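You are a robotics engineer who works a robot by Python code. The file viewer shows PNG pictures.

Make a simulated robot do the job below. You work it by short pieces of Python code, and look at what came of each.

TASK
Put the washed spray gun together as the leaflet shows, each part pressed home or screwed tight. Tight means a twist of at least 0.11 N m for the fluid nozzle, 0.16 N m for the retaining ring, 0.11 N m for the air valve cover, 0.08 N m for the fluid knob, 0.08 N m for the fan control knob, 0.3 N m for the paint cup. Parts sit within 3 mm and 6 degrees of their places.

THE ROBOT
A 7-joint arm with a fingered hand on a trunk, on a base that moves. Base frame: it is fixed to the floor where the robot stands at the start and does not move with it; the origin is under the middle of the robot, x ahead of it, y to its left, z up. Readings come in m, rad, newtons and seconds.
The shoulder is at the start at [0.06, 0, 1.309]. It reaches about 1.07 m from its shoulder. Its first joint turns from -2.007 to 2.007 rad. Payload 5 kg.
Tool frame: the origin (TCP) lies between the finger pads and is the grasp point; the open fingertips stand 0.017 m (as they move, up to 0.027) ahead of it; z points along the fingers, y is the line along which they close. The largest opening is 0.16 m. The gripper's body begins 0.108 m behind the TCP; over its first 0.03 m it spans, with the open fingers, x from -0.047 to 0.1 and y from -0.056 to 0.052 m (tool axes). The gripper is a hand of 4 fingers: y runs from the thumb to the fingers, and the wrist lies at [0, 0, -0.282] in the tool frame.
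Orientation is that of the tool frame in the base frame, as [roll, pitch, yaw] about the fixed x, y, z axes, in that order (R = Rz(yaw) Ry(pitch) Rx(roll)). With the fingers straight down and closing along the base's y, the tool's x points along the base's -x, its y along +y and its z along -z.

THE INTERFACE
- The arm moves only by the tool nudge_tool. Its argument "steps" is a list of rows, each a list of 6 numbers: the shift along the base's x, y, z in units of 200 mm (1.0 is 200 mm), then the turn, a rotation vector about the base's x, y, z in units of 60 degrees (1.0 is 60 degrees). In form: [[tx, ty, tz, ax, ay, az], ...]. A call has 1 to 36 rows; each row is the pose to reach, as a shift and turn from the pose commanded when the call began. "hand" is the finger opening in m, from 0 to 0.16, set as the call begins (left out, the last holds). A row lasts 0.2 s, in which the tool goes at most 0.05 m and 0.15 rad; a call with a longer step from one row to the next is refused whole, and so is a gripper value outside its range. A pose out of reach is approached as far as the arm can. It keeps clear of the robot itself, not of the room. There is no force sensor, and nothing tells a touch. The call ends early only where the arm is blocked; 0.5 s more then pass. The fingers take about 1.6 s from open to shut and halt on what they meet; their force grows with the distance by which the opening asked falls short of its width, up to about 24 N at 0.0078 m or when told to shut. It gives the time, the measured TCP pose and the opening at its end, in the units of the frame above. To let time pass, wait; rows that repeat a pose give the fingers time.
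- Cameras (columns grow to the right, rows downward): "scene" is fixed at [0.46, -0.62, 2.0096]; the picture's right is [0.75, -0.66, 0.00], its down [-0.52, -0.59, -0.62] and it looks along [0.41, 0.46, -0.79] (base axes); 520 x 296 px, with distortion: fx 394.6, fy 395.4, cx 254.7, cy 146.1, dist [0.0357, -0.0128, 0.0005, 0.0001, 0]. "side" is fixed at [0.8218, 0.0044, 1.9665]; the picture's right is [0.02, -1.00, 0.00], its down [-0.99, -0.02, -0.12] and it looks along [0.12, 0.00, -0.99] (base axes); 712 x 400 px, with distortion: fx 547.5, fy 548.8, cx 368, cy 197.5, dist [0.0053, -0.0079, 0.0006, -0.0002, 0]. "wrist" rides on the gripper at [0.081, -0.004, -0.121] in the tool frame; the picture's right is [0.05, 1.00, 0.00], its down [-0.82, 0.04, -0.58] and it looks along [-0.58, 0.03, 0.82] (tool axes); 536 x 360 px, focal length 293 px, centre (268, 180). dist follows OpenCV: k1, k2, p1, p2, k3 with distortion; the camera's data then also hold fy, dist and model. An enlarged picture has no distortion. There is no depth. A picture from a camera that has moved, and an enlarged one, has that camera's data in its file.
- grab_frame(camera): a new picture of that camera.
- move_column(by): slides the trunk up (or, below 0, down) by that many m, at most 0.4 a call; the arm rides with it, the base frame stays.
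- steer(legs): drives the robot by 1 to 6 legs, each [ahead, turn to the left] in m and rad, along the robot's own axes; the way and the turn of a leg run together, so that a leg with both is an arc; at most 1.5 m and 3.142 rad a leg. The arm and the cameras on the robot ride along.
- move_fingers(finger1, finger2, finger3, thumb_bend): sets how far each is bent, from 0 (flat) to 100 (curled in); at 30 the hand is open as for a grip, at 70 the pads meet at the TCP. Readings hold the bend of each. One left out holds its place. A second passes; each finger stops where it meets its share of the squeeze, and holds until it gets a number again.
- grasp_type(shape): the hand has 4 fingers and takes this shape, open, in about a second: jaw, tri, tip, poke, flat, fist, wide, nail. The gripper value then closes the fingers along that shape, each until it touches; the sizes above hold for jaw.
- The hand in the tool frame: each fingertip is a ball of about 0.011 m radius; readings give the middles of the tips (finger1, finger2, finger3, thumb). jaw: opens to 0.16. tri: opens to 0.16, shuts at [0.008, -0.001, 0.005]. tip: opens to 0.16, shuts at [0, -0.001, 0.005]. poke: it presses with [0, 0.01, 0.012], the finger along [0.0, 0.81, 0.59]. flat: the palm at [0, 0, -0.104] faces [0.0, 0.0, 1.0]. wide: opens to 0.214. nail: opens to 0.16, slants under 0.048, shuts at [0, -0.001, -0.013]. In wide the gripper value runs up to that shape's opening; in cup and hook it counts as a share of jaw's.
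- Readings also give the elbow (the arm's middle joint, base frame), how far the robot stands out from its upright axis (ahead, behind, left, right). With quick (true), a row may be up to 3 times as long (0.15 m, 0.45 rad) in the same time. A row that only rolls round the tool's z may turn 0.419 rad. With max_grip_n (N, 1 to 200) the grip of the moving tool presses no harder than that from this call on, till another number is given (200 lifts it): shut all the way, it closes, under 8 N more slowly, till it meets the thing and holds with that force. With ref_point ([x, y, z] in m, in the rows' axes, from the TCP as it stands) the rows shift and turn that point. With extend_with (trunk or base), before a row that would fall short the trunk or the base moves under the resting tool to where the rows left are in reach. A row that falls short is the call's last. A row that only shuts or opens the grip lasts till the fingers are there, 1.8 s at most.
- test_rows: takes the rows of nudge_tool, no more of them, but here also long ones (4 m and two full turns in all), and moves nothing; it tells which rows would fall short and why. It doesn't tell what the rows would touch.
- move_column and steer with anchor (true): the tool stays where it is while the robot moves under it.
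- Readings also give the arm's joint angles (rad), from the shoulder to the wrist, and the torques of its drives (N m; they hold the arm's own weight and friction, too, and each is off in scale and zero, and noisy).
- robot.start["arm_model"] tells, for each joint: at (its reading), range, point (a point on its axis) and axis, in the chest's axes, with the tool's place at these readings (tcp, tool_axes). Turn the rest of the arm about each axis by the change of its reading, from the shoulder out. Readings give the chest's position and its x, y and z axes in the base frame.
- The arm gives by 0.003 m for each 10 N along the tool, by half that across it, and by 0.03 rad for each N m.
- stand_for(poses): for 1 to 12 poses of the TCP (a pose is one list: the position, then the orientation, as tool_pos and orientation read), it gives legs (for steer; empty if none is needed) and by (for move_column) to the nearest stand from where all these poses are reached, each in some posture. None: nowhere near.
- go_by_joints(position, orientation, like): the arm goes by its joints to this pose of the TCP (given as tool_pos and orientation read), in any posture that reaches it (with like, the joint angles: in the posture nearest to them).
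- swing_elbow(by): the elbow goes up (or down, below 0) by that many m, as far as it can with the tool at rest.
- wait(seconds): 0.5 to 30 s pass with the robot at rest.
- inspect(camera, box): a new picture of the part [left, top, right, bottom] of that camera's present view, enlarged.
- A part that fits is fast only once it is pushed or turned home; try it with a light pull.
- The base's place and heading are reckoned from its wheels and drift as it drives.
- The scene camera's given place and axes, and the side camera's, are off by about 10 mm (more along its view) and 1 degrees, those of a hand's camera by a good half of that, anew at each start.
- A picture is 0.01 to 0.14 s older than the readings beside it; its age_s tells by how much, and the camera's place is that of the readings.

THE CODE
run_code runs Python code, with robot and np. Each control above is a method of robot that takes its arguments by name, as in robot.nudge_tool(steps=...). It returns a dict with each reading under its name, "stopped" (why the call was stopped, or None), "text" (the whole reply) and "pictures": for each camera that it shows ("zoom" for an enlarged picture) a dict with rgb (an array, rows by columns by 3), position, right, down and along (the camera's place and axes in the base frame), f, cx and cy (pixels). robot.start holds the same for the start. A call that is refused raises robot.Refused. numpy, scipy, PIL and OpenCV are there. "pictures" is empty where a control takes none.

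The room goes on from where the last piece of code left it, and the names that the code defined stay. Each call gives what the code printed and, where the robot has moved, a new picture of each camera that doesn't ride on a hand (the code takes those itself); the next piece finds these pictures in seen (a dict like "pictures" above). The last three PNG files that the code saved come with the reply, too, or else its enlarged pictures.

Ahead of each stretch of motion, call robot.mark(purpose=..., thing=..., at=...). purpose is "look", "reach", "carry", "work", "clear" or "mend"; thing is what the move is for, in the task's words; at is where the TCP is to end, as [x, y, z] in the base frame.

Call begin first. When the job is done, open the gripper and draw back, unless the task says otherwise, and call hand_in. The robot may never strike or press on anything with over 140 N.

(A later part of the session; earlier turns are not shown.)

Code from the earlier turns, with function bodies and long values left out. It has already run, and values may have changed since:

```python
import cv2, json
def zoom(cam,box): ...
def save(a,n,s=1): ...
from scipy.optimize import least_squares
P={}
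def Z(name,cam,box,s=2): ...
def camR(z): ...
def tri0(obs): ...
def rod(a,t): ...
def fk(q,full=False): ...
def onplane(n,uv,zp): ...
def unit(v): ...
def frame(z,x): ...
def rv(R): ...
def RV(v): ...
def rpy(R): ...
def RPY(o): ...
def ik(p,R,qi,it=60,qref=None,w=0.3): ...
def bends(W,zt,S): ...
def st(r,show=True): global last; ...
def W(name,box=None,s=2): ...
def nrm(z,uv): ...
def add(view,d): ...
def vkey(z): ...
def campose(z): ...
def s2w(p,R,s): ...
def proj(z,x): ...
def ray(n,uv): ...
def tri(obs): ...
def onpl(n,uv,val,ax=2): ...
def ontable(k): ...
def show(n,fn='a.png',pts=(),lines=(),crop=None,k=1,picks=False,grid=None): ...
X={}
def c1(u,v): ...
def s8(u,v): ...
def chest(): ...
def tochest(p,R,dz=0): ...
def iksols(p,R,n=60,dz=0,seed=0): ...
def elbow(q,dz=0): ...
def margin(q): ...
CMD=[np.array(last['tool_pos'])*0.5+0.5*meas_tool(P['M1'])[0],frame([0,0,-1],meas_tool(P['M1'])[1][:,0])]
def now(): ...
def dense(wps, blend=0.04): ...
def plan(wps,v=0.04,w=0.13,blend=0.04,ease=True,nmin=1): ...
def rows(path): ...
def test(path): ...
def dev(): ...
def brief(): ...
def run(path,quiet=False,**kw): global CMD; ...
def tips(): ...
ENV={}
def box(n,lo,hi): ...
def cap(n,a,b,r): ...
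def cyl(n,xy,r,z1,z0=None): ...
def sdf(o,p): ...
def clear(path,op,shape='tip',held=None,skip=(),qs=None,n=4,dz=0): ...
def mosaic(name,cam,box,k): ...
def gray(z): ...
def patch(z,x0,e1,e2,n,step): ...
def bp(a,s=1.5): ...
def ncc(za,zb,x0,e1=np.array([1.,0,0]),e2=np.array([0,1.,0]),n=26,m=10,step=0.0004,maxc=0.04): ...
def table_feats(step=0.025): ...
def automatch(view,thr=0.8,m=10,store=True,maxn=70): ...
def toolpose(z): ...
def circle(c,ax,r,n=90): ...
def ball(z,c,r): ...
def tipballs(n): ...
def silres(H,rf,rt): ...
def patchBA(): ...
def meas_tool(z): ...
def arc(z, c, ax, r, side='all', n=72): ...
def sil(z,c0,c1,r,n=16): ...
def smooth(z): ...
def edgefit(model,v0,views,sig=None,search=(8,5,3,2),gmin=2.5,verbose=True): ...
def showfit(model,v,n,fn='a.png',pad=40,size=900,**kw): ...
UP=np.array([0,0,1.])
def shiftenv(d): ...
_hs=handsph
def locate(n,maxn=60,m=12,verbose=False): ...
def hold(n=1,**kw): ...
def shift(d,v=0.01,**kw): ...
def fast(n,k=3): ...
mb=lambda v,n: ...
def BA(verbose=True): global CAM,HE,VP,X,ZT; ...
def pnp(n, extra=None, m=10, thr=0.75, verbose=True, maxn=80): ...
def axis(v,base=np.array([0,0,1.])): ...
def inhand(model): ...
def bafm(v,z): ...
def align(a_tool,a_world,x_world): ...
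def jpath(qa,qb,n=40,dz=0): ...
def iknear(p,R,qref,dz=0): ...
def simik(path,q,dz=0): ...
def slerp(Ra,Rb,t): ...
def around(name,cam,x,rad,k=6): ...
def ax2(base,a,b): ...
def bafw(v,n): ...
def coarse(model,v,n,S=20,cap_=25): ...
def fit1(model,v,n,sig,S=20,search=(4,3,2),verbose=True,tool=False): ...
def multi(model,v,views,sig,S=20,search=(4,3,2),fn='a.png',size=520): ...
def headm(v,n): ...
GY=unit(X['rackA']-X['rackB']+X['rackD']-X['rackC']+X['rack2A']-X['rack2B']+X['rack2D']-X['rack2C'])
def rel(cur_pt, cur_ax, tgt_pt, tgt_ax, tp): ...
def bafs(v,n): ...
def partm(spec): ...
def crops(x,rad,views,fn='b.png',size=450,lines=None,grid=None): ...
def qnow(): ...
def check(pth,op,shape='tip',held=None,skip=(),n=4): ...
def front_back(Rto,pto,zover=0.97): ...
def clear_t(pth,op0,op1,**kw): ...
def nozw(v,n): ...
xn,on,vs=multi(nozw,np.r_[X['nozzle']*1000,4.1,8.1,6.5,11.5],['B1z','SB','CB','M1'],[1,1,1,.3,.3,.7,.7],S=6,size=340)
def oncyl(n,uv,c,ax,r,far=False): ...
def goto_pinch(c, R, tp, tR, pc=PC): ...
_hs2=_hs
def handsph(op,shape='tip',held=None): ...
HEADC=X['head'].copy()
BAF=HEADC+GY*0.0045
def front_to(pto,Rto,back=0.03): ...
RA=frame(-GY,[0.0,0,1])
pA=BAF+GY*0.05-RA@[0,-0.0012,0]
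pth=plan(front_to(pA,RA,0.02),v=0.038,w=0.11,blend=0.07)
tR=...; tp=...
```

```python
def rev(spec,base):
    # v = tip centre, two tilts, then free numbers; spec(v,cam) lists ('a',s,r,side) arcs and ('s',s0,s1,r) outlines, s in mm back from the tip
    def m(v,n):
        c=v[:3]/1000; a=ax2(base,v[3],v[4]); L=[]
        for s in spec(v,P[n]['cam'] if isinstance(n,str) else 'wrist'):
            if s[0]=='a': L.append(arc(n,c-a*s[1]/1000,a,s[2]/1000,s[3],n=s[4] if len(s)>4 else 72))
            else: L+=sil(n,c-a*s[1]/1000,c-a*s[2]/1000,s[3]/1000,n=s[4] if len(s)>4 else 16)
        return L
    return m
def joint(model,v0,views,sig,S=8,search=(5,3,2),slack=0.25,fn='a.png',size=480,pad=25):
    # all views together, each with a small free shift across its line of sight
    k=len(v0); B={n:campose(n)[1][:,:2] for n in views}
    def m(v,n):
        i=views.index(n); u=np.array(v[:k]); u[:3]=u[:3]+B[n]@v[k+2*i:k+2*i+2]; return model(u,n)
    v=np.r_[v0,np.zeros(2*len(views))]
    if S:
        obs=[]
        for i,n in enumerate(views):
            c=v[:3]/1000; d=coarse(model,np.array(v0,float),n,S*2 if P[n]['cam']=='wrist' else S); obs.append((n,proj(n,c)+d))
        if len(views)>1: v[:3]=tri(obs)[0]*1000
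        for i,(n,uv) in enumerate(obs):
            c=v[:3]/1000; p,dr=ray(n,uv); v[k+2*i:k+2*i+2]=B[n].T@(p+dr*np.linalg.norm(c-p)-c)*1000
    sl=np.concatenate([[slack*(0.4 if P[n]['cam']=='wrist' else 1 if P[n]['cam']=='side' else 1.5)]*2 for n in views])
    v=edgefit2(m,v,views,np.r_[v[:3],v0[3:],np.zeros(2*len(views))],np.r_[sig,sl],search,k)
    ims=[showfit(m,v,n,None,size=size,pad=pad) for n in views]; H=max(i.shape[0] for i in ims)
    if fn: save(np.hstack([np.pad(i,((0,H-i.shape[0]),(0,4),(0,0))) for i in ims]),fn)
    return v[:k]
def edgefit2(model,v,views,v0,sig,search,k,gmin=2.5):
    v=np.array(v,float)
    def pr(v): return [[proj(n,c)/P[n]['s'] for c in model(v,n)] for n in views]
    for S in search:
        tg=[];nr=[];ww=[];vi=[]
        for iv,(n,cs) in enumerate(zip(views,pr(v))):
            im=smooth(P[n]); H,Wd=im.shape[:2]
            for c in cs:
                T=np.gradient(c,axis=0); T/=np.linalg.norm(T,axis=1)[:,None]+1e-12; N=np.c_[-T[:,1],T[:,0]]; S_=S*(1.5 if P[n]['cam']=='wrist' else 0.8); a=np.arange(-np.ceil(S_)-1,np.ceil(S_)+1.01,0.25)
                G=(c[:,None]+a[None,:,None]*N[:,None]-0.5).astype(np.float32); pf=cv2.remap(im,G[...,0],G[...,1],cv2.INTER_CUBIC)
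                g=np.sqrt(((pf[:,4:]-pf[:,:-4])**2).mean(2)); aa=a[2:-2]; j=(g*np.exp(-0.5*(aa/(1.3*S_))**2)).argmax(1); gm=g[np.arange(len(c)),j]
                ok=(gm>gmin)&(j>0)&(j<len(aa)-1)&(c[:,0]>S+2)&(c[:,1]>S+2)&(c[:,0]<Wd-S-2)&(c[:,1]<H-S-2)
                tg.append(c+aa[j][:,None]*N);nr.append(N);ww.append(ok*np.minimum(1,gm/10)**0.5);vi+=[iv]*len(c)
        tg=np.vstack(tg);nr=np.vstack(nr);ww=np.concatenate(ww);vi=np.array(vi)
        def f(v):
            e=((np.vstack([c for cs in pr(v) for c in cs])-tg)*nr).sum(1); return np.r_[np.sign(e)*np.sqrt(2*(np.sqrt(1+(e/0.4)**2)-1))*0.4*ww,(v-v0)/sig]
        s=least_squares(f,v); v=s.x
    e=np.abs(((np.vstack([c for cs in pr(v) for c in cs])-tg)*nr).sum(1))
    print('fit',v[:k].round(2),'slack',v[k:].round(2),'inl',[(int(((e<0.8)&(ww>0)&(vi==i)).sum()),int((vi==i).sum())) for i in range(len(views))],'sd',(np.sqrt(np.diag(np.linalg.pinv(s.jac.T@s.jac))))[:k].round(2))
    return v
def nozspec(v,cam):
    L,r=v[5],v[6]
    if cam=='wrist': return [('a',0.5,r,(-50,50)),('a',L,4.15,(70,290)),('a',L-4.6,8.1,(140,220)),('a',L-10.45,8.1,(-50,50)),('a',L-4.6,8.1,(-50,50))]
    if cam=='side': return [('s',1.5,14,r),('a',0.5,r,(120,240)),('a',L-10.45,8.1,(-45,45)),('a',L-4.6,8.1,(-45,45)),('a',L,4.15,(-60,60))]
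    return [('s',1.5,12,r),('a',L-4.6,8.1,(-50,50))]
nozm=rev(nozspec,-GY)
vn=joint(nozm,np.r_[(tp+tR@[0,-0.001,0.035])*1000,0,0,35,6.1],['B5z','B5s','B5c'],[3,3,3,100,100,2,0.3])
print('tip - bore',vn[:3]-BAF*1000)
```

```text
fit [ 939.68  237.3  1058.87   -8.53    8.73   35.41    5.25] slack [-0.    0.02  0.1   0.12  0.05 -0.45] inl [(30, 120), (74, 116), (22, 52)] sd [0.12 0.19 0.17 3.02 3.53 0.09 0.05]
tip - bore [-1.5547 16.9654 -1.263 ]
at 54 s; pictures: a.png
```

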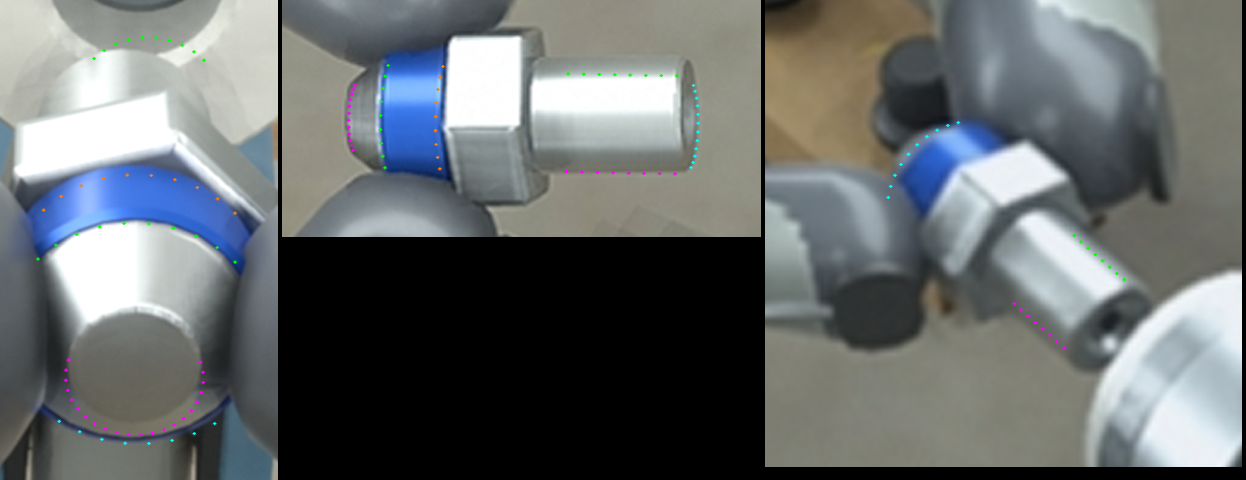

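```python
def pickfit(base,v0,sig,picks,fn='a.png',size=480,slack=0.2):
    # picks: {view:(scale,[(shape,[uv..])..])}; shape = f(v)-> ('a',s,r) | ('s',s0,s1,r) | ('p',s)
    views=list(picks); k=len(v0); B={n:campose(n)[1][:,:2] for n in views}; v0=np.array(v0,float)
    def curves(v,n,sh):
        i=views.index(n); c=(v[:3]+B[n]@v[k+2*i:k+2*i+2])/1000; a=ax2(base,v[3],v[4]); s=sh(v) if callable(sh) else sh
        if s[0]=='a': return [arc(n,c-a*s[1]/1000,a,s[2]/1000,s[3] if len(s)>3 else 'all',n=180)]
        if s[0]=='s': return sil(n,c-a*s[1]/1000,c-a*s[2]/1000,s[3]/1000,n=2)
        return [(c-a*s[1]/1000)[None]]
    def f(v):
        o=[]
        for n in views:
            sc,L=picks[n]
            for sh,uvs in L:
                cs=[proj(n,c)/P[n]['s'] for c in curves(v,n,sh)]
                for uv in uvs:
                    u=np.array(uv,float)/sc/P[n]['s']
                    if len(cs[0])==1: o+=list(u-cs[0][0]); continue
                    best=None
                    for c in cs:
                        a_=c[:-1];d=c[1:]-a_; t=((u-a_)*d).sum(1)/(d*d).sum(1); tc=np.clip(t,0,1) if len(c)>2 else t; D=np.linalg.norm(a_+tc[:,None]*d-u,axis=1); j=D.argmin()
                        e=(d[j,0]*(u-a_[j])[1]-d[j,1]*(u-a_[j])[0])/np.linalg.norm(d[j])
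                        if best is None or D[j]<best[0]: best=(D[j],e)
                    o.append(best[1])
        sl=np.concatenate([[slack*(0.4 if P[n]['cam']=='wrist' else 1 if P[n]['cam']=='side' else 1.5)]*2 for n in views])
        return np.r_[np.array(o)/0.7,(v[:k]-v0)/sig,v[k:]/sl]
    s=least_squares(f,np.r_[v0,np.zeros(2*len(views))],loss='soft_l1',f_scale=2); v=s.x; no=len(s.fun)-len(v)
    print('fit',v[:k].round(2),'sd',np.sqrt(np.diag(np.linalg.pinv(s.jac.T@s.jac)))[:k].round(2),'slack',v[k:].round(2),'\n res',(s.fun[:no]*0.7).round(1))
    if fn:
        ims=[]
        for n in views:
            cs=[c for sh,_ in picks[n][1] for c in curves(v,n,sh) if len(c)>1]; cs=[c[::2] if len(c)>2 else np.linspace(c[0],c[1],20) for c in cs]
            pts=[np.array(uv)/picks[n][0] for _,uvs in picks[n][1] for uv in uvs]; uv=np.vstack([proj(n,c) for c in cs]+[pts]); lo=uv.min(0)-20;hi=uv.max(0)+20
            ims.append(show(n,None,lines=cs,pts=pts,crop=(int(lo[0]),int(lo[1]),int(hi[0]),int(hi[1])),k=min(6,size/max(hi-lo))))
        H=max(i.shape[0] for i in ims); save(np.hstack([np.pad(i,((0,H-i.shape[0]),(0,4),(0,0))) for i in ims]),fn)
    return v[:k]
vn=pickfit(-GY,np.r_[(tp+tR@[0,-0.001,0.035])*1000,0,0,35,6.1],[3,3,3,100,100,2,0.3],{
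'B5z':(1.5,[(lambda v:('a',0.5,v[6],'near'),[(315,307),(270,318),(360,318)]),(lambda v:('a',v[5],4.15),[(259,622),(392,628),(325,685)]),(lambda v:('a',v[5]-4.6,8.1,'far'),[(325,705),(250,683),(400,680)]),(lambda v:('a',v[5]-10.45,8.1,'near'),[(325,424),(270,434),(385,436)])]),
'B5s':(3,[(lambda v:('s',1,14,v[6]),[(610,296),(735,296),(610,429),(735,429)]),(lambda v:('a',0,v[6]-0.5,'far'),[(769,362)]),(lambda v:('a',v[5],4.15,'near'),[(363,367)]),(lambda v:('a',v[5]-10.45,8.1,'near'),[(476,360)])]),
'B5c':(4,[(('p',0),[(471,395)])])})
print('tip - bore',vn[:3]-BAF*1000)
```

```text
fit [ 941.34  237.8  1056.81   38.68  -88.64   35.11    6.2 ] sd [0.12 0.23 0.17 4.28 6.34 0.26 0.09] slack [-0.02 -0.01 -0.07  0.17  0.08  0.07] 
 res [ 0.2 -0.3  0.1  2.   2.9 -0.7 -1.3  0.3  0.9  0.2 -0.  -1.   0.1 -0.4  0.2 -0.4 -0.2  1.  -0.9  0.2  0.2]
tip - bore [ 0.1049 17.4615 -3.326 ]
at 54 s; pictures: a.png
```

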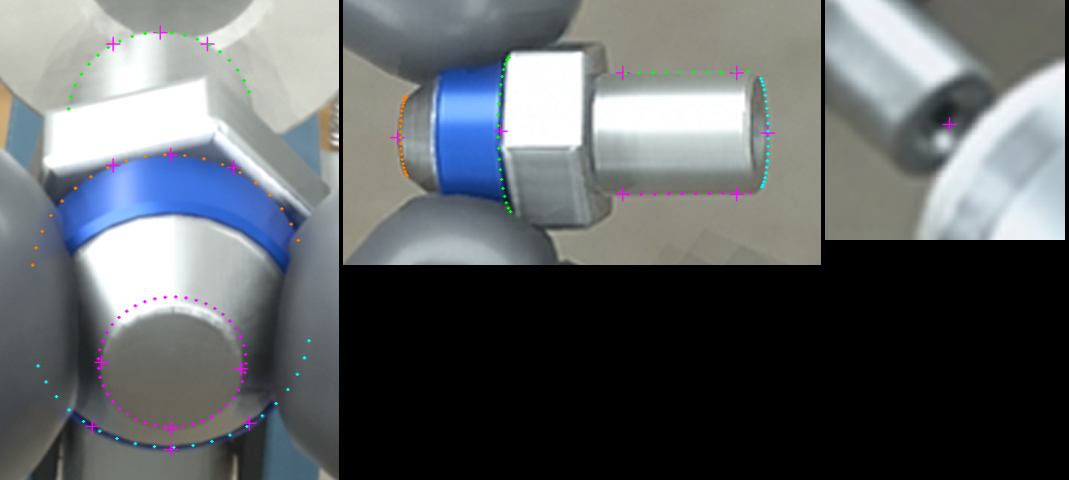

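```python
tip=vn[:3]/1000; a=ax2(-GY,*vn[3:5]); pc=tip-a*0.029
ah=unit(a*[1,1,0]); Q=RV(np.cross(ah,-GY)); tip1=pc+Q@(tip-pc)
Rn=Q@CMD[1]; off=tp-CMD[0]; pct=tR.T@(pc-tp); print('pinch in tool',pct)
off=np.array([0.0003,0.0012,-0.0006])
def cmd_for(c,R,pt): return c-R@pt-off
lift=(pc-tip1)[2]
pth=[]
for depth,up in[(-12,0.7),(-6,1.1),(-2,1.15),(1,1.2),(4,1.1),(7,0.6),(10,0.15),(12,0)]:
    pth.append((cmd_for(BAF+GY*(0.029-depth*1e-3)+UP*lift*up,Rn,pct),Rn))
print(lift,pth[0][0]-CMD[0])
run(pth[:3],max_grip_n=16); tips()
fast('B6'); tp,tR=pnp('B6'); c=tp+tR@[0,0,0.022]
around('B6z','wrist',c,[0.022,0.03]);around('B6s','side',c,[0.06,0.035])
show('B6z','a.png',k=1.5,grid=50);show('B6s','b.png',k=3,grid=20)
```

```text
pinch in tool [ 0.0003 -0.0004  0.0059]
0.0025587613396578224 [ 0.0008 -0.0043  0.0021]
t 55.1 stop None pos [0.9412, 0.2566, 1.0629] dev mm [ 0.7  0.5 -0.5] mrad [2.8 0.1 2.1] open 0.0128 q [-0.649, 1.264, -0.127, 1.391, -1.621, 2.368, -2.873] cz 1.311
tips [[0.0299, 0.095, 0.0058], [0.0, 0.0151, 0.005], [-0.03, 0.094, 0.0039], [0.0007, -0.0171, 0.0043]] bend [26.0, 68.0, 27.0, 67.0] open 0.0128
B6 matches 51 vis-meas [ 0.03 -0.14  0.49 -0.49 -0.4   1.47] vis-cmd [ 0.27  0.92 -0.72] [2.6 0.6 4.7]
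at 55 s; pictures: scene, side, a.png, b.png
```

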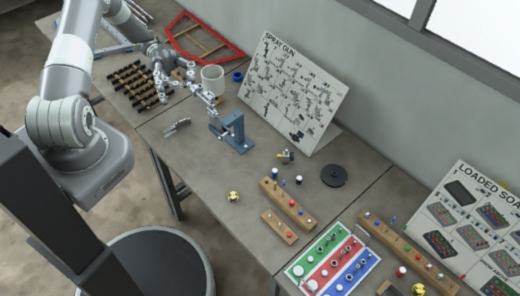

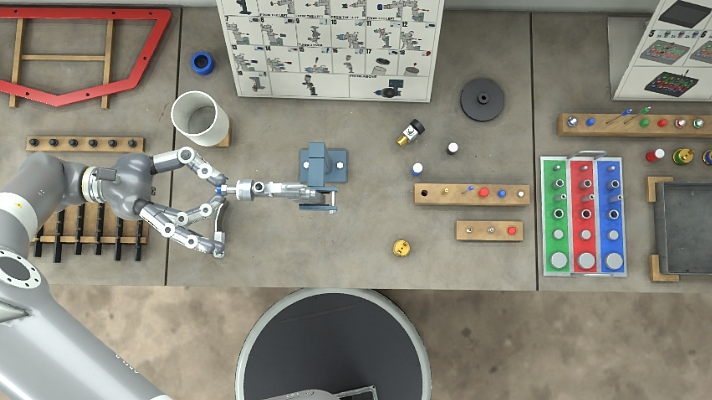

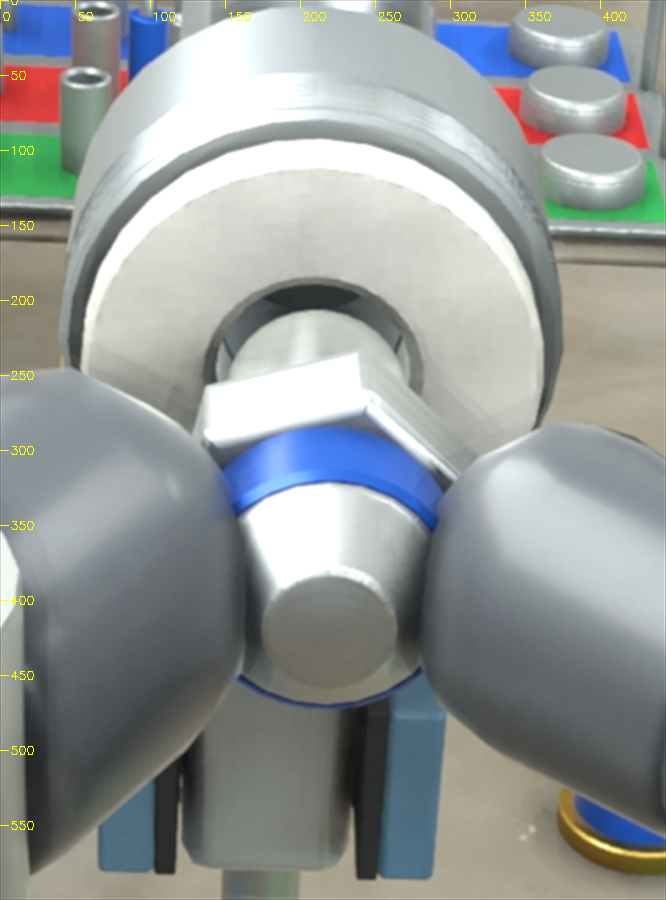

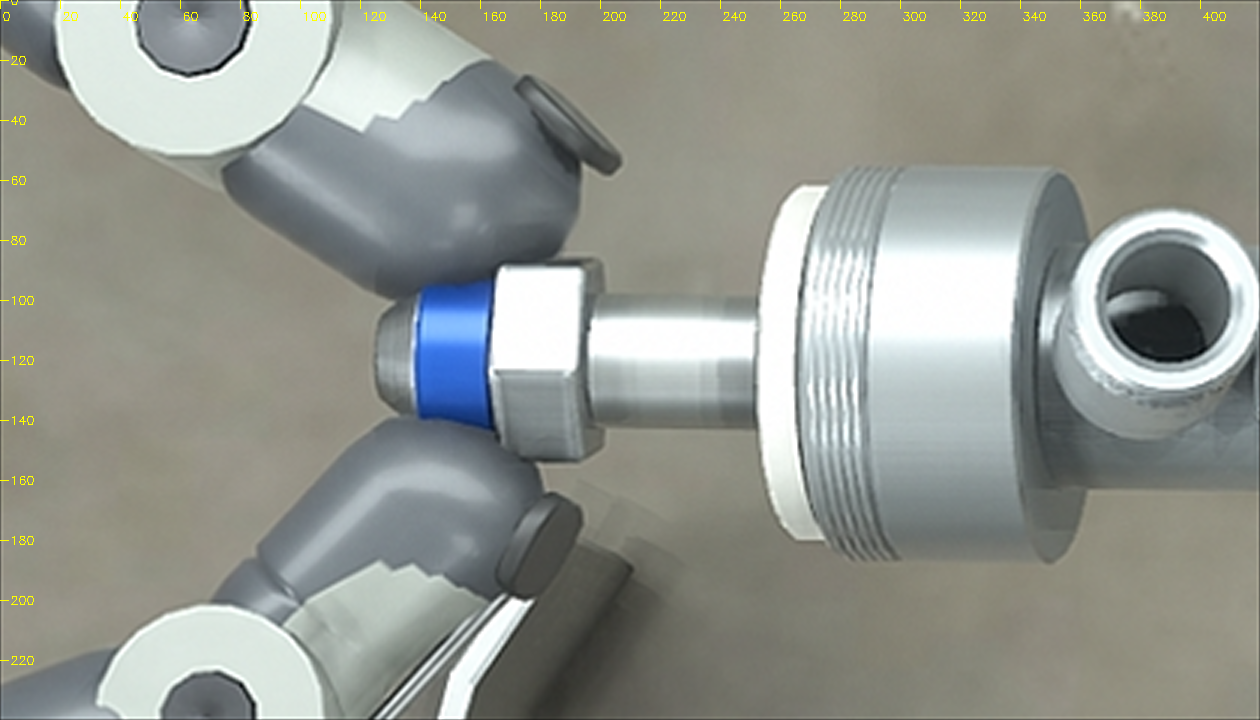

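```python
robot.mark(purpose='work',thing='fluid nozzle',at=[0.94,0.24,1.06])
def look(n,c=None,wr=(0.022,0.03),sr=(0.06,0.035),scene=False,zt=0.02,k=(1.3,2.4,3.5),wk=6):
    global tp,tR
    fast(n); tp,tR=pnp(n); c=tp+tR@[0,0,zt] if c is None else c
    around(n+'z','wrist',c,wr,wk); show(n+'z','a.png',k=k[0],grid=50)
    if sr: around(n+'s','side',c,sr); show(n+'s','b.png',k=k[1],grid=20)
    if scene: around(n+'c','scene',c,[0.06,0.05] if scene is True else scene); show(n+'c','c.png',k=k[2],grid=20)
pth2=[(p+[0,0,-0.0003*(i<2)],R) for i,(p,R) in enumerate(pth[3:])]
run(pth2); tips(); look('B7')
```

```text
t 56.3 stop None pos [0.9412, 0.2428, 1.0599] dev mm [ 0.6  0.7 -0.6] mrad [4.8 0.2 5.1] open 0.0128 q [-0.625, 1.255, -0.115, 1.424, -1.616, 2.334, -2.829] cz 1.3109
tips [[0.0299, 0.095, 0.0058], [0.0, 0.0151, 0.005], [-0.0304, 0.0957, 0.0049], [0.0001, -0.0173, 0.0028]] bend [26.0, 68.0, 27.0, 67.0] open 0.0128
B7 matches 51 vis-meas [ 0.16 -0.45  0.02 -0.33 -0.37 -0.22] vis-cmd [ 0.76  0.92 -0.12] [2.6 0.1 3.4]
at 56 s; pictures: scene, side, a.png, b.png
```

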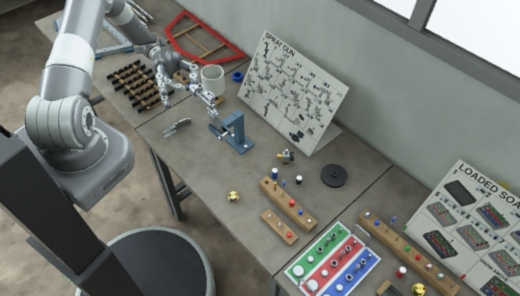

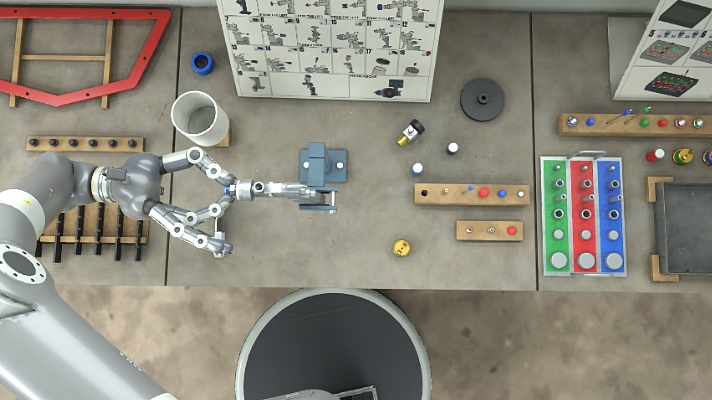

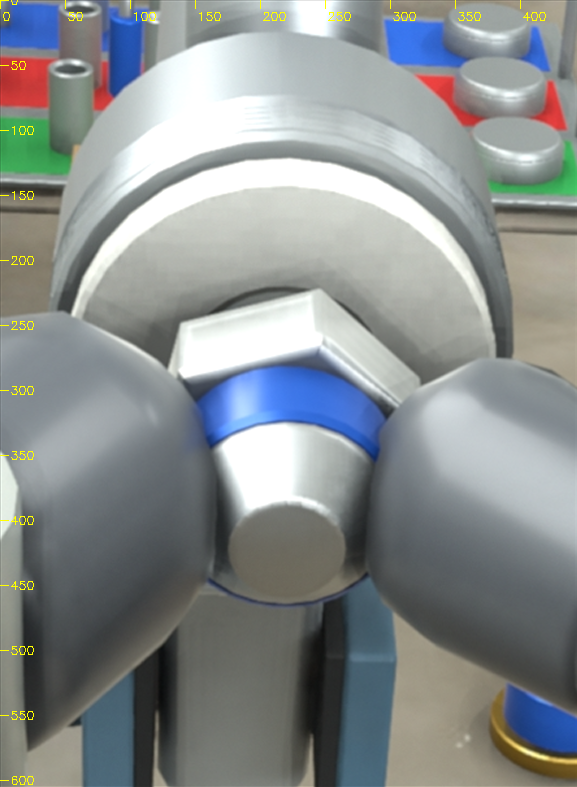

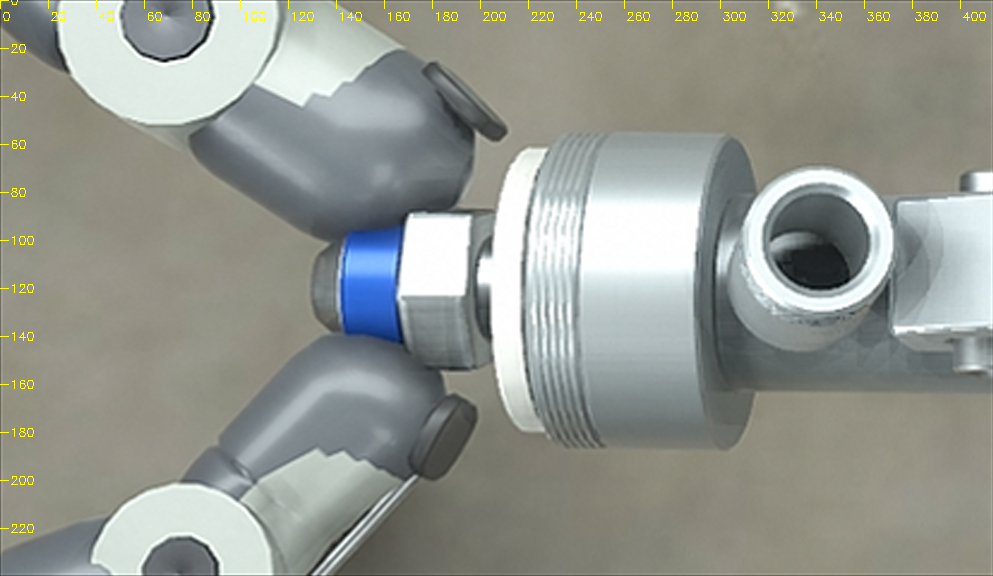

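```python
def push(d,ax,n=2,**kw):
    p0=CMD[0].copy(); return run([(p0+unit(ax)*d*1e-3*(i+1)/n,CMD[1]) for i in range(n)],**kw)
def nozgap(n):
    m=lambda v,n:[arc(n,v[:3]/1000-GY*0.0046,GY,0.0081,(-35,35)),arc(n,v[:3]/1000-GY*0.01045,GY,0.0081,(-35,35))]
    best=None
    z=P[n]; ys=np.arange(14,32,0.05); sc=[]
    for y in ys:
        uv=(proj(n,arc(n,BAF+GY*y/1000,GY,0.0081,(-30,30)))-0.5).astype(np.float32); c=cv2.remap(z['rgb'].astype(np.float32),uv[None,:,0],uv[None,:,1],cv2.INTER_LINEAR)[0].mean(0); sc.append(c[2]-c[0])
    return sc
def blue_span(n,c0,ax,r,lo,hi,ch=(2,0),thr=40):
    z=P[n]; ys=np.arange(lo,hi,0.05); sc=[]
    for y in ys:
        uv=(proj(n,arc(n,c0+ax*y/1000,ax,r,(-25,25)))-0.5).astype(np.float32); c=cv2.remap(z['rgb'].astype(np.float32),uv[None,:,0],uv[None,:,1],cv2.INTER_LINEAR)[0].mean(0); sc.append(c[ch[0]]-c[ch[1]])
    sc=np.array(sc); m=ys[sc>0.5*np.percentile(sc[sc>thr],70)] if (sc>thr).any() else [np.nan]; return round(float(m[0]),2),round(float(m[-1]),2)
print(blue_span('B7s',BAF,GY,0.0081,2,26))
push(3.5,-GY); look('B8'); print(blue_span('B8s',BAF,GY,0.0081,2,26))
```

```text
(12.45, 18.9)
t 56.9 stop None pos [0.9411, 0.2412, 1.0602] dev mm [ 0.5  2.6 -0.3] mrad [ 5.8 -0.5  4.3] open 0.0126 q [-0.623, 1.253, -0.113, 1.429, -1.614, 2.327, -2.82] cz 1.3094
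B8 matches 52 vis-meas [-0.08  0.2   0.43 -1.07 -0.38 -0.32] vis-cmd [ 0.9   3.86 -0.26] [ 3.2 -0.2  6.3]
(12.5, 18.9)
at 57 s; pictures: scene, side, a.png, b.png
```

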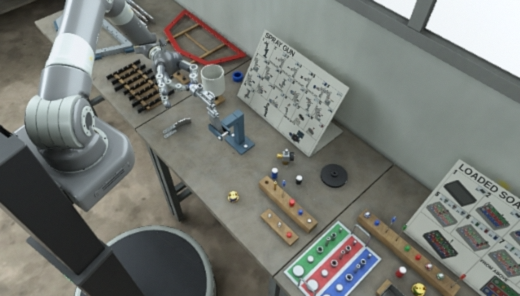

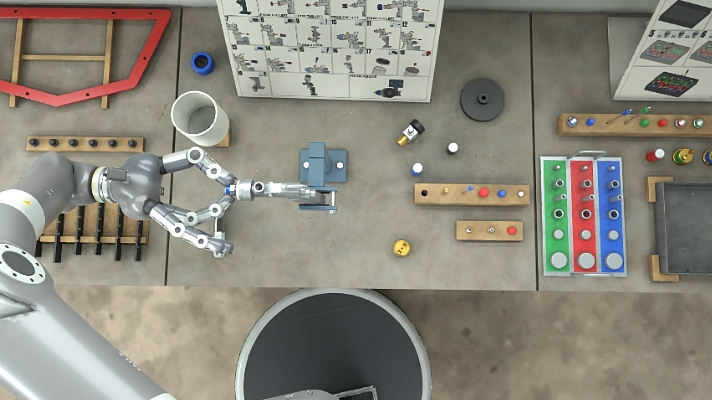

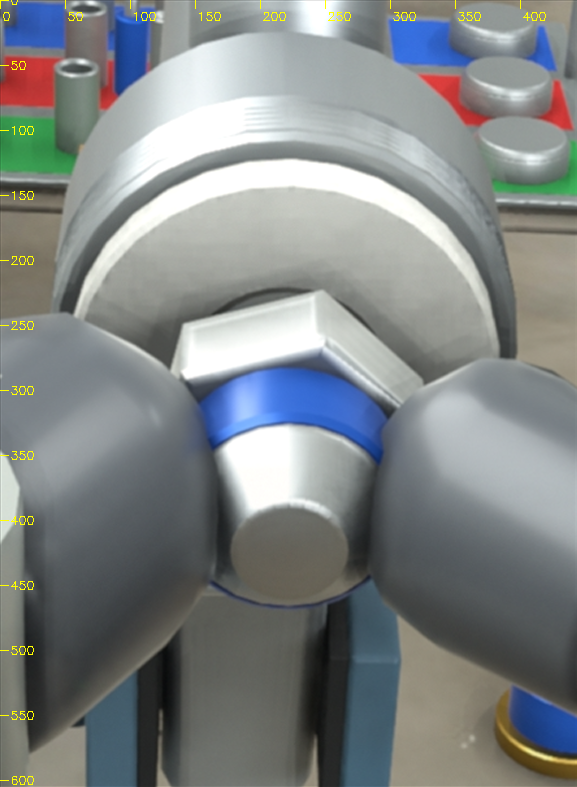

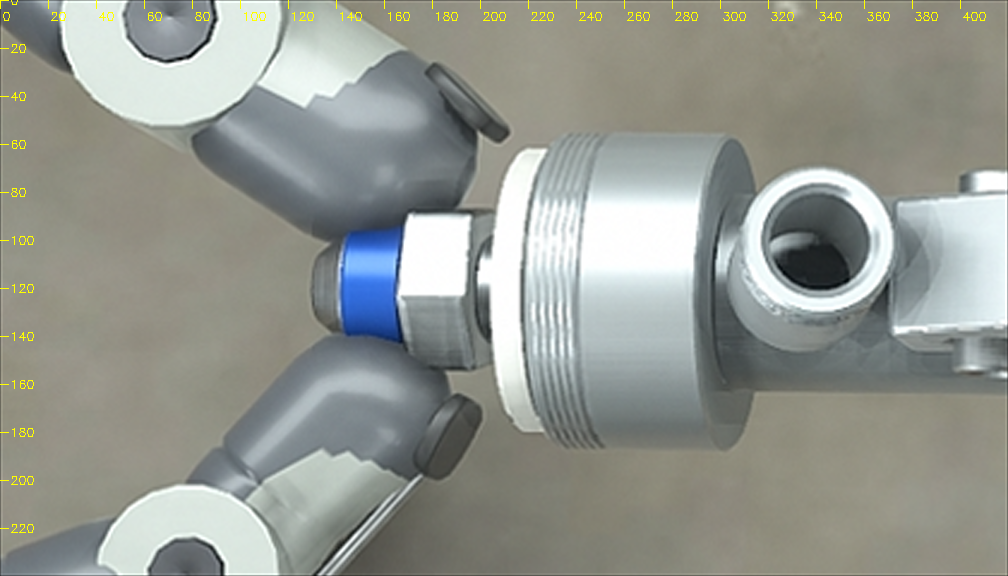

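```python
def screw(deg,ax,adv=0.0,piv=None,step=0.3,Rend=None,**kw):
    # roll about the axis through piv (tool coordinates), clockwise seen along ax
    ax=unit(ax); th=np.radians(deg); n=max(1,int(np.ceil(abs(th)/step))); piv=np.zeros(3) if piv is None else np.array(piv)
    c=CMD[0]+CMD[1]@piv; Q=np.zeros(3) if Rend is None else rv(Rend@CMD[1].T); pth=[]
    for i in range(1,n+1):
        t=i/n; R=RV(ax*th*t)@RV(Q*t)@CMD[1]; pth.append((c+ax*adv*1e-3*t-R@piv,R))
    try: return run(pth,**kw)
    except robot.Refused as e:
        print('refused',e)
        if step>0.145: return screw(deg,ax,adv,piv,0.14,Rend,**kw)
        raise
pcs=tR.T@(BAF+GY*0.0165-tp); print(pcs)
Ral=frame(-GY,CMD[1][:,0])
screw(60,-GY,adv=-0.7,piv=pcs,step=0.14,Rend=Ral)
screw(120,-GY,adv=1.2,piv=pcs); tips()
look('B9'); print(blue_span('B9s',BAF,GY,0.0081,2,26))
```

```text
[-0.0001  0.0003  0.0056]
t 58.9 stop None pos [0.9409, 0.2413, 1.0601] dev mm [ 0.7  2.  -0.6] mrad [ 0.2 -1.6 -0.2] open 0.0129 q [-0.614, 1.243, -0.086, 1.454, -1.648, 2.321, -1.749] cz 1.31
t 60.7 stop None pos [0.9411, 0.2408, 1.0601] dev mm [ 1.2  2.7 -0.3] mrad [ 1.  -6.7  7.1] open 0.0129 q [-0.552, 1.243, 0.005, 1.459, -1.756, 2.389, 0.349] cz 1.3112
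tips [[0.0299, 0.095, 0.0058], [0.0, 0.0151, 0.005], [-0.0304, 0.0957, 0.0049], [0.0001, -0.0173, 0.0028]] bend [26.0, 68.0, 27.0, 67.0] open 0.0129
B9 matches 0 vis-meas [0. 0. 0. 0. 0. 0.] vis-cmd [1.16 3.67 0.07] [ 1.6 -5.8  7.3]
(11.95, 18.45)
at 61 s; pictures: scene, side, a.png, b.png
```

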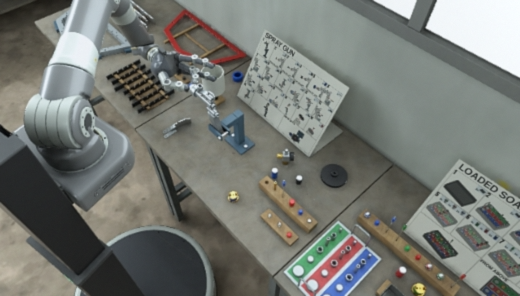

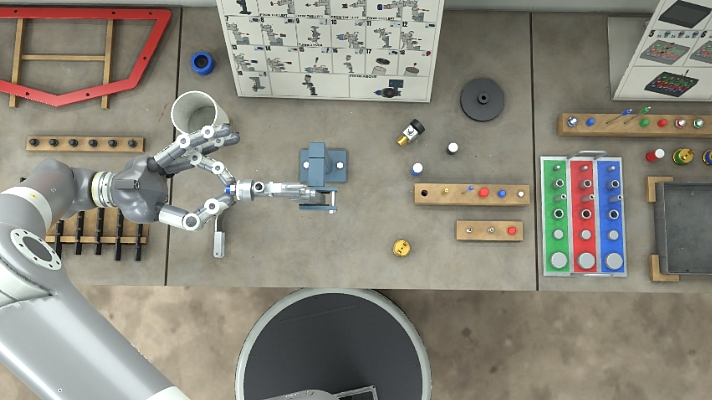

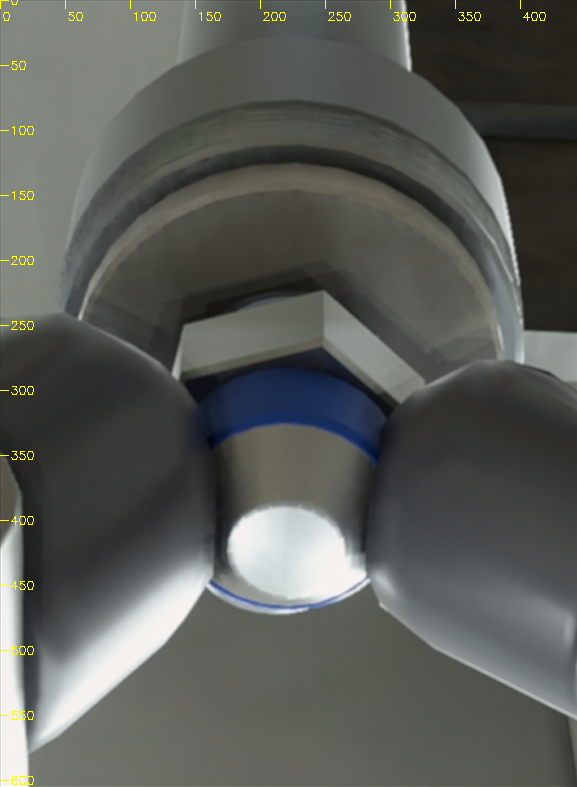

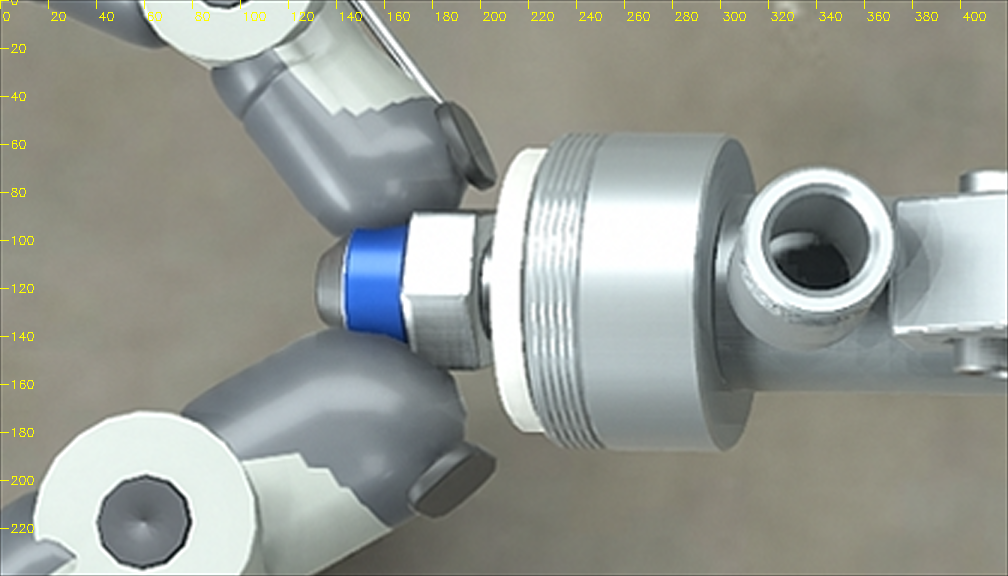

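```python
screw(140,-GY,adv=0.0,piv=pcs,step=0.38); tips()
look('B10'); print(blue_span('B10s',BAF,GY,0.0081,2,26))
```

```text
t 62.4 stop None pos [0.9415, 0.2443, 1.0598] dev mm [ 1.1  6.2 -0.5] mrad [ 4.   1.7 -1. ] open 0.013 q [-0.417, 1.248, 0.187, 1.461, -2.023, 2.597, 2.707] cz 1.3106
tips [[0.0299, 0.095, 0.0058], [0.0, 0.0151, 0.005], [-0.0304, 0.0957, 0.0049], [0.0001, -0.0173, 0.0028]] bend [26.0, 69.0, 27.0, 67.0] open 0.013
B10 matches 52 vis-meas [-0.06 -0.97  0.41 -0.36 -0.46  0.28] vis-cmd [1.11 4.   0.36] [3.2 2.  0.1]
(11.3, 17.9)
at 62 s; pictures: scene, side, a.png, b.png
```

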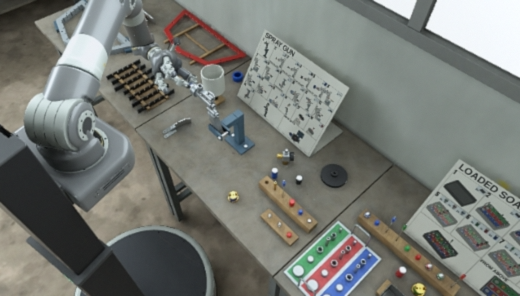

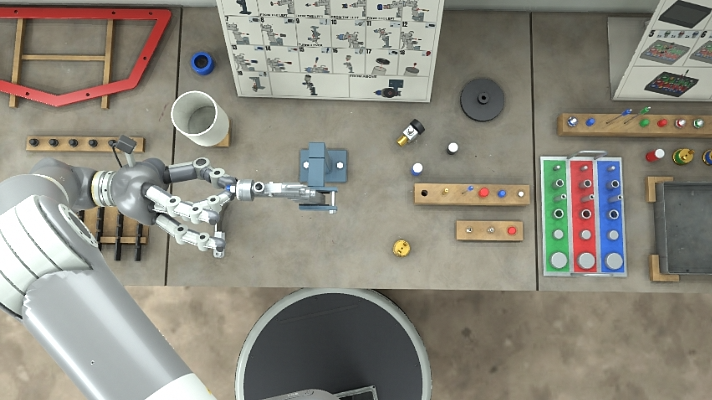

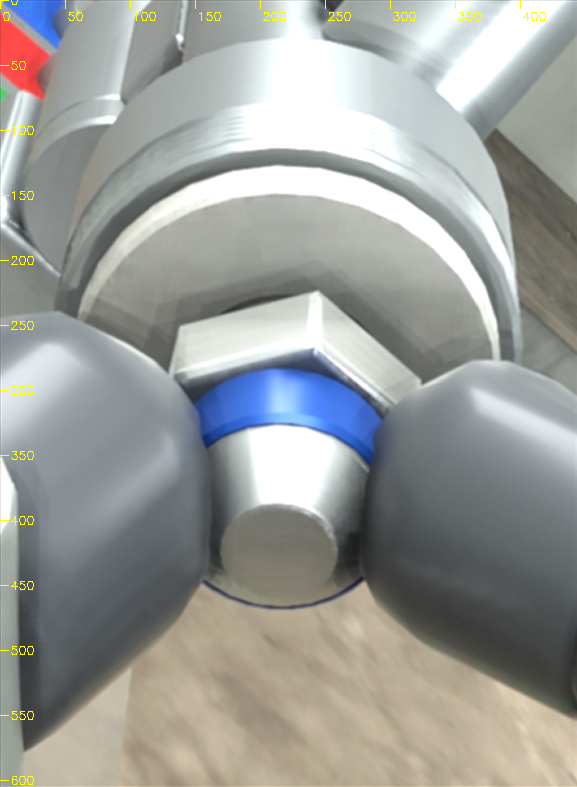

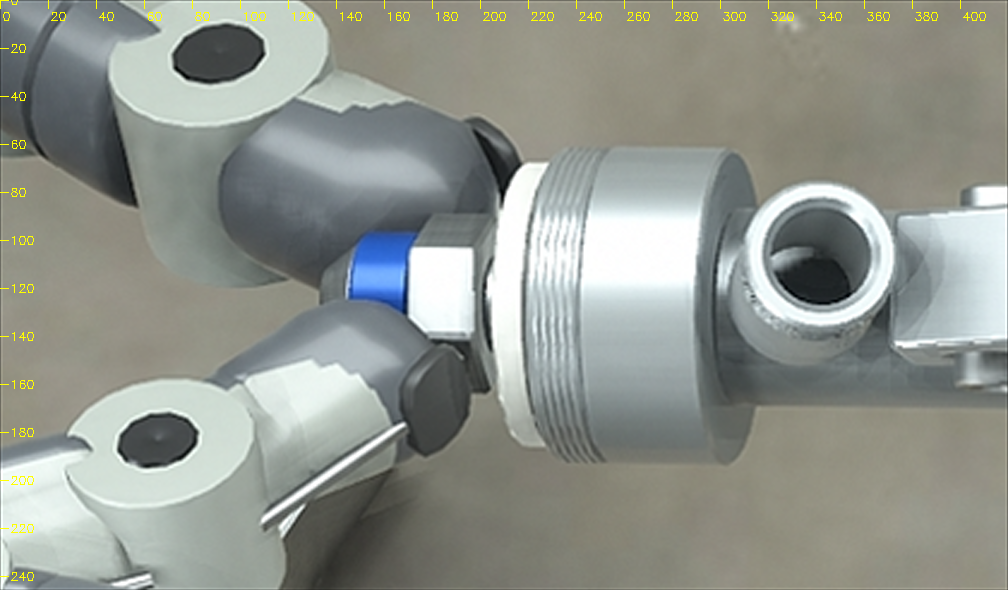

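```python
print(tp,tR.T@(BAF+GY*0.0165-tp), (tp-BAF)@GY)
def pose_on(c,ax,R,piv,off=np.zeros(3)): return c-R@np.array(piv)-off
OFFA=np.array([0.0007,0.0009,-0.0003])
piv=np.array([0,-0.0008,0.0055])
p=pose_on(BAF+GY*0.0148,-GY,CMD[1],piv,OFFA); print((p-CMD[0])*1000)
run([((p+CMD[0])/2,CMD[1]),(p,CMD[1])],hand=0.028)
screw(-315,-GY,piv=piv,step=0.4); tips()
look('B11'); print(blue_span('B11s',BAF,GY,0.0081,2,26), tR.T@(BAF+GY*0.0148-tp))
```

```text
[0.9415 0.2421 1.0606] [-0.0006  0.      0.0052] 0.021736782451753794
[-0.6254  1.6571  0.6739]
t 64.1 stop None pos [0.9398, 0.2401, 1.0612] dev mm [0.  0.4 0.3] mrad [ 3.3  5.7 -2.8] open 0.0294 q [-0.415, 1.244, 0.185, 1.464, -2.021, 2.597, 2.704] cz 1.3095
t 67.5 stop None pos [0.9397, 0.2398, 1.0578] dev mm [ 0.1  0.1 -2.6] mrad [-2.1  4.5 -3.6] open 0.0294 q [-0.663, 1.253, -0.152, 1.456, -1.564, 2.264, -2.705] cz 1.3108
tips [[0.0305, 0.1248, -0.0148], [0.0003, 0.0256, 0.0067], [-0.0295, 0.1242, -0.0134], [-0.0008, -0.0275, 0.0042]] bend [1.0, 63.0, 1.0, 62.0] open 0.0294
B11 matches 57 vis-meas [-0.35 -0.16  1.33  0.23  0.46  0.59] vis-cmd [ 0.26  0.65 -0.74] [-2.2  5.4 -2.9]
(11.5, 17.95) [ 0.0004 -0.0013  0.0053]
at 67 s; pictures: scene, side, a.png, b.png
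```

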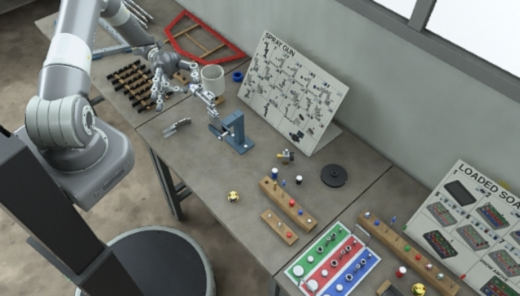

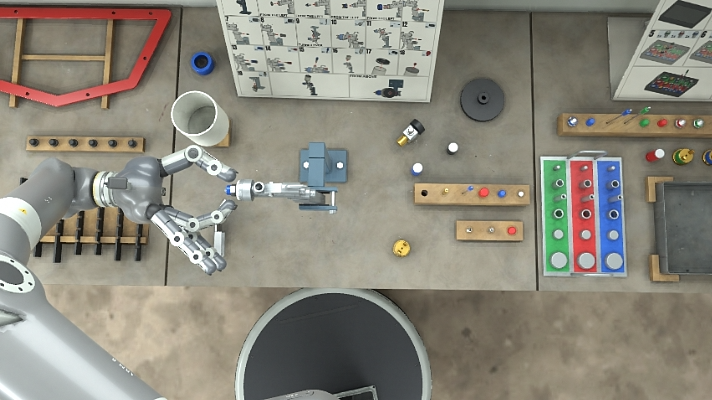

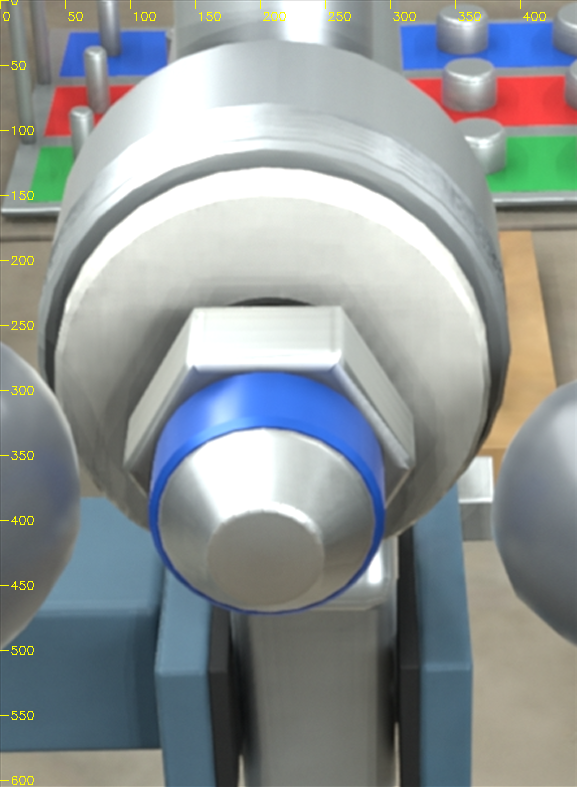

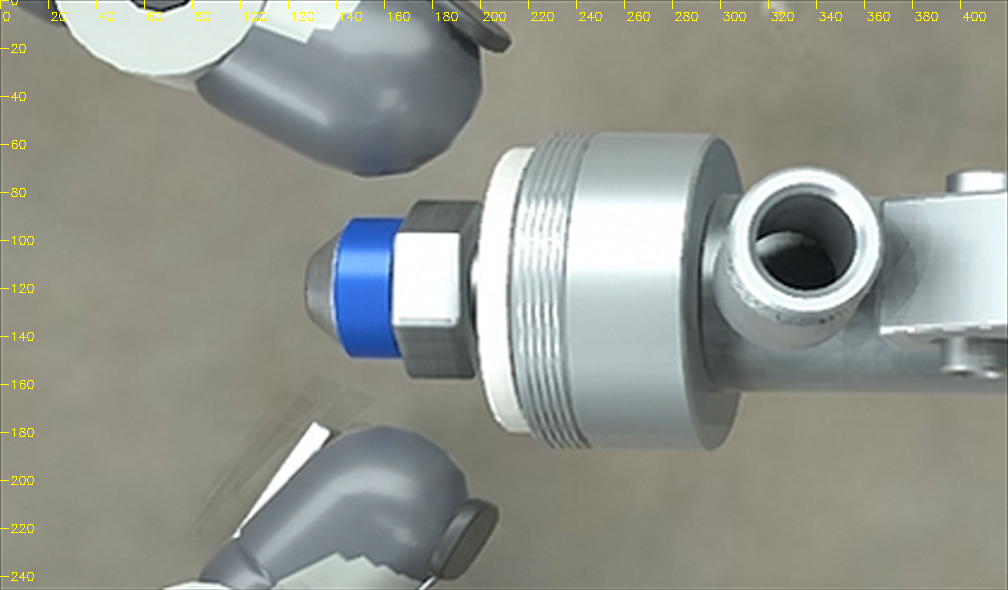

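```python
hold(3,hand=0.0,max_grip_n=24); tips()
around('B12z','wrist',tp+tR@[0,0,0.02],(0.022,0.03)); show('B12z','c.png',k=1.3,grid=50)
screw(315,-GY,adv=1.8,piv=piv,step=0.38); tips()
look('B13'); print(blue_span('B13s',BAF,GY,0.0081,2,26))
```

```text
t 69.4 stop None pos [0.9396, 0.2398, 1.058] dev mm [ 0.   0.1 -2.4] mrad [-2.4 -1.5 -5.6] open 0.0133 q [-0.663, 1.253, -0.154, 1.454, -1.562, 2.267, -2.702] cz 1.3108
tips [[0.0298, 0.1047, -0.0014], [0.0008, 0.0138, 0.0052], [-0.0305, 0.1067, -0.0012], [-0.0007, -0.0189, 0.0033]] bend [18.0, 69.0, 16.0, 66.0] open 0.0133
t 72.8 stop None pos [0.9407, 0.2403, 1.0612] dev mm [0.9 2.4 0.3] mrad [-0.5 -4.3 -6.3] open 0.0127 q [-0.63, 1.243, -0.11, 1.459, -1.614, 2.299, 2.8] cz 1.3103
tips [[0.0302, 0.096, 0.0041], [0.0008, 0.0138, 0.0052], [-0.0297, 0.1025, 0.0015], [-0.0003, -0.018, 0.0029]] bend [26.0, 69.0, 18.0, 66.0] open 0.0127
B13 matches 51 vis-meas [ 0.31 -0.38  0.13 -0.27 -0.03  0.99] vis-cmd [ 1.1   1.96 -0.13] [-1.2 -4.3 -4.9]
(10.65, 17.15)
at 73 s; pictures: scene, side, c.png, a.png, b.png
```

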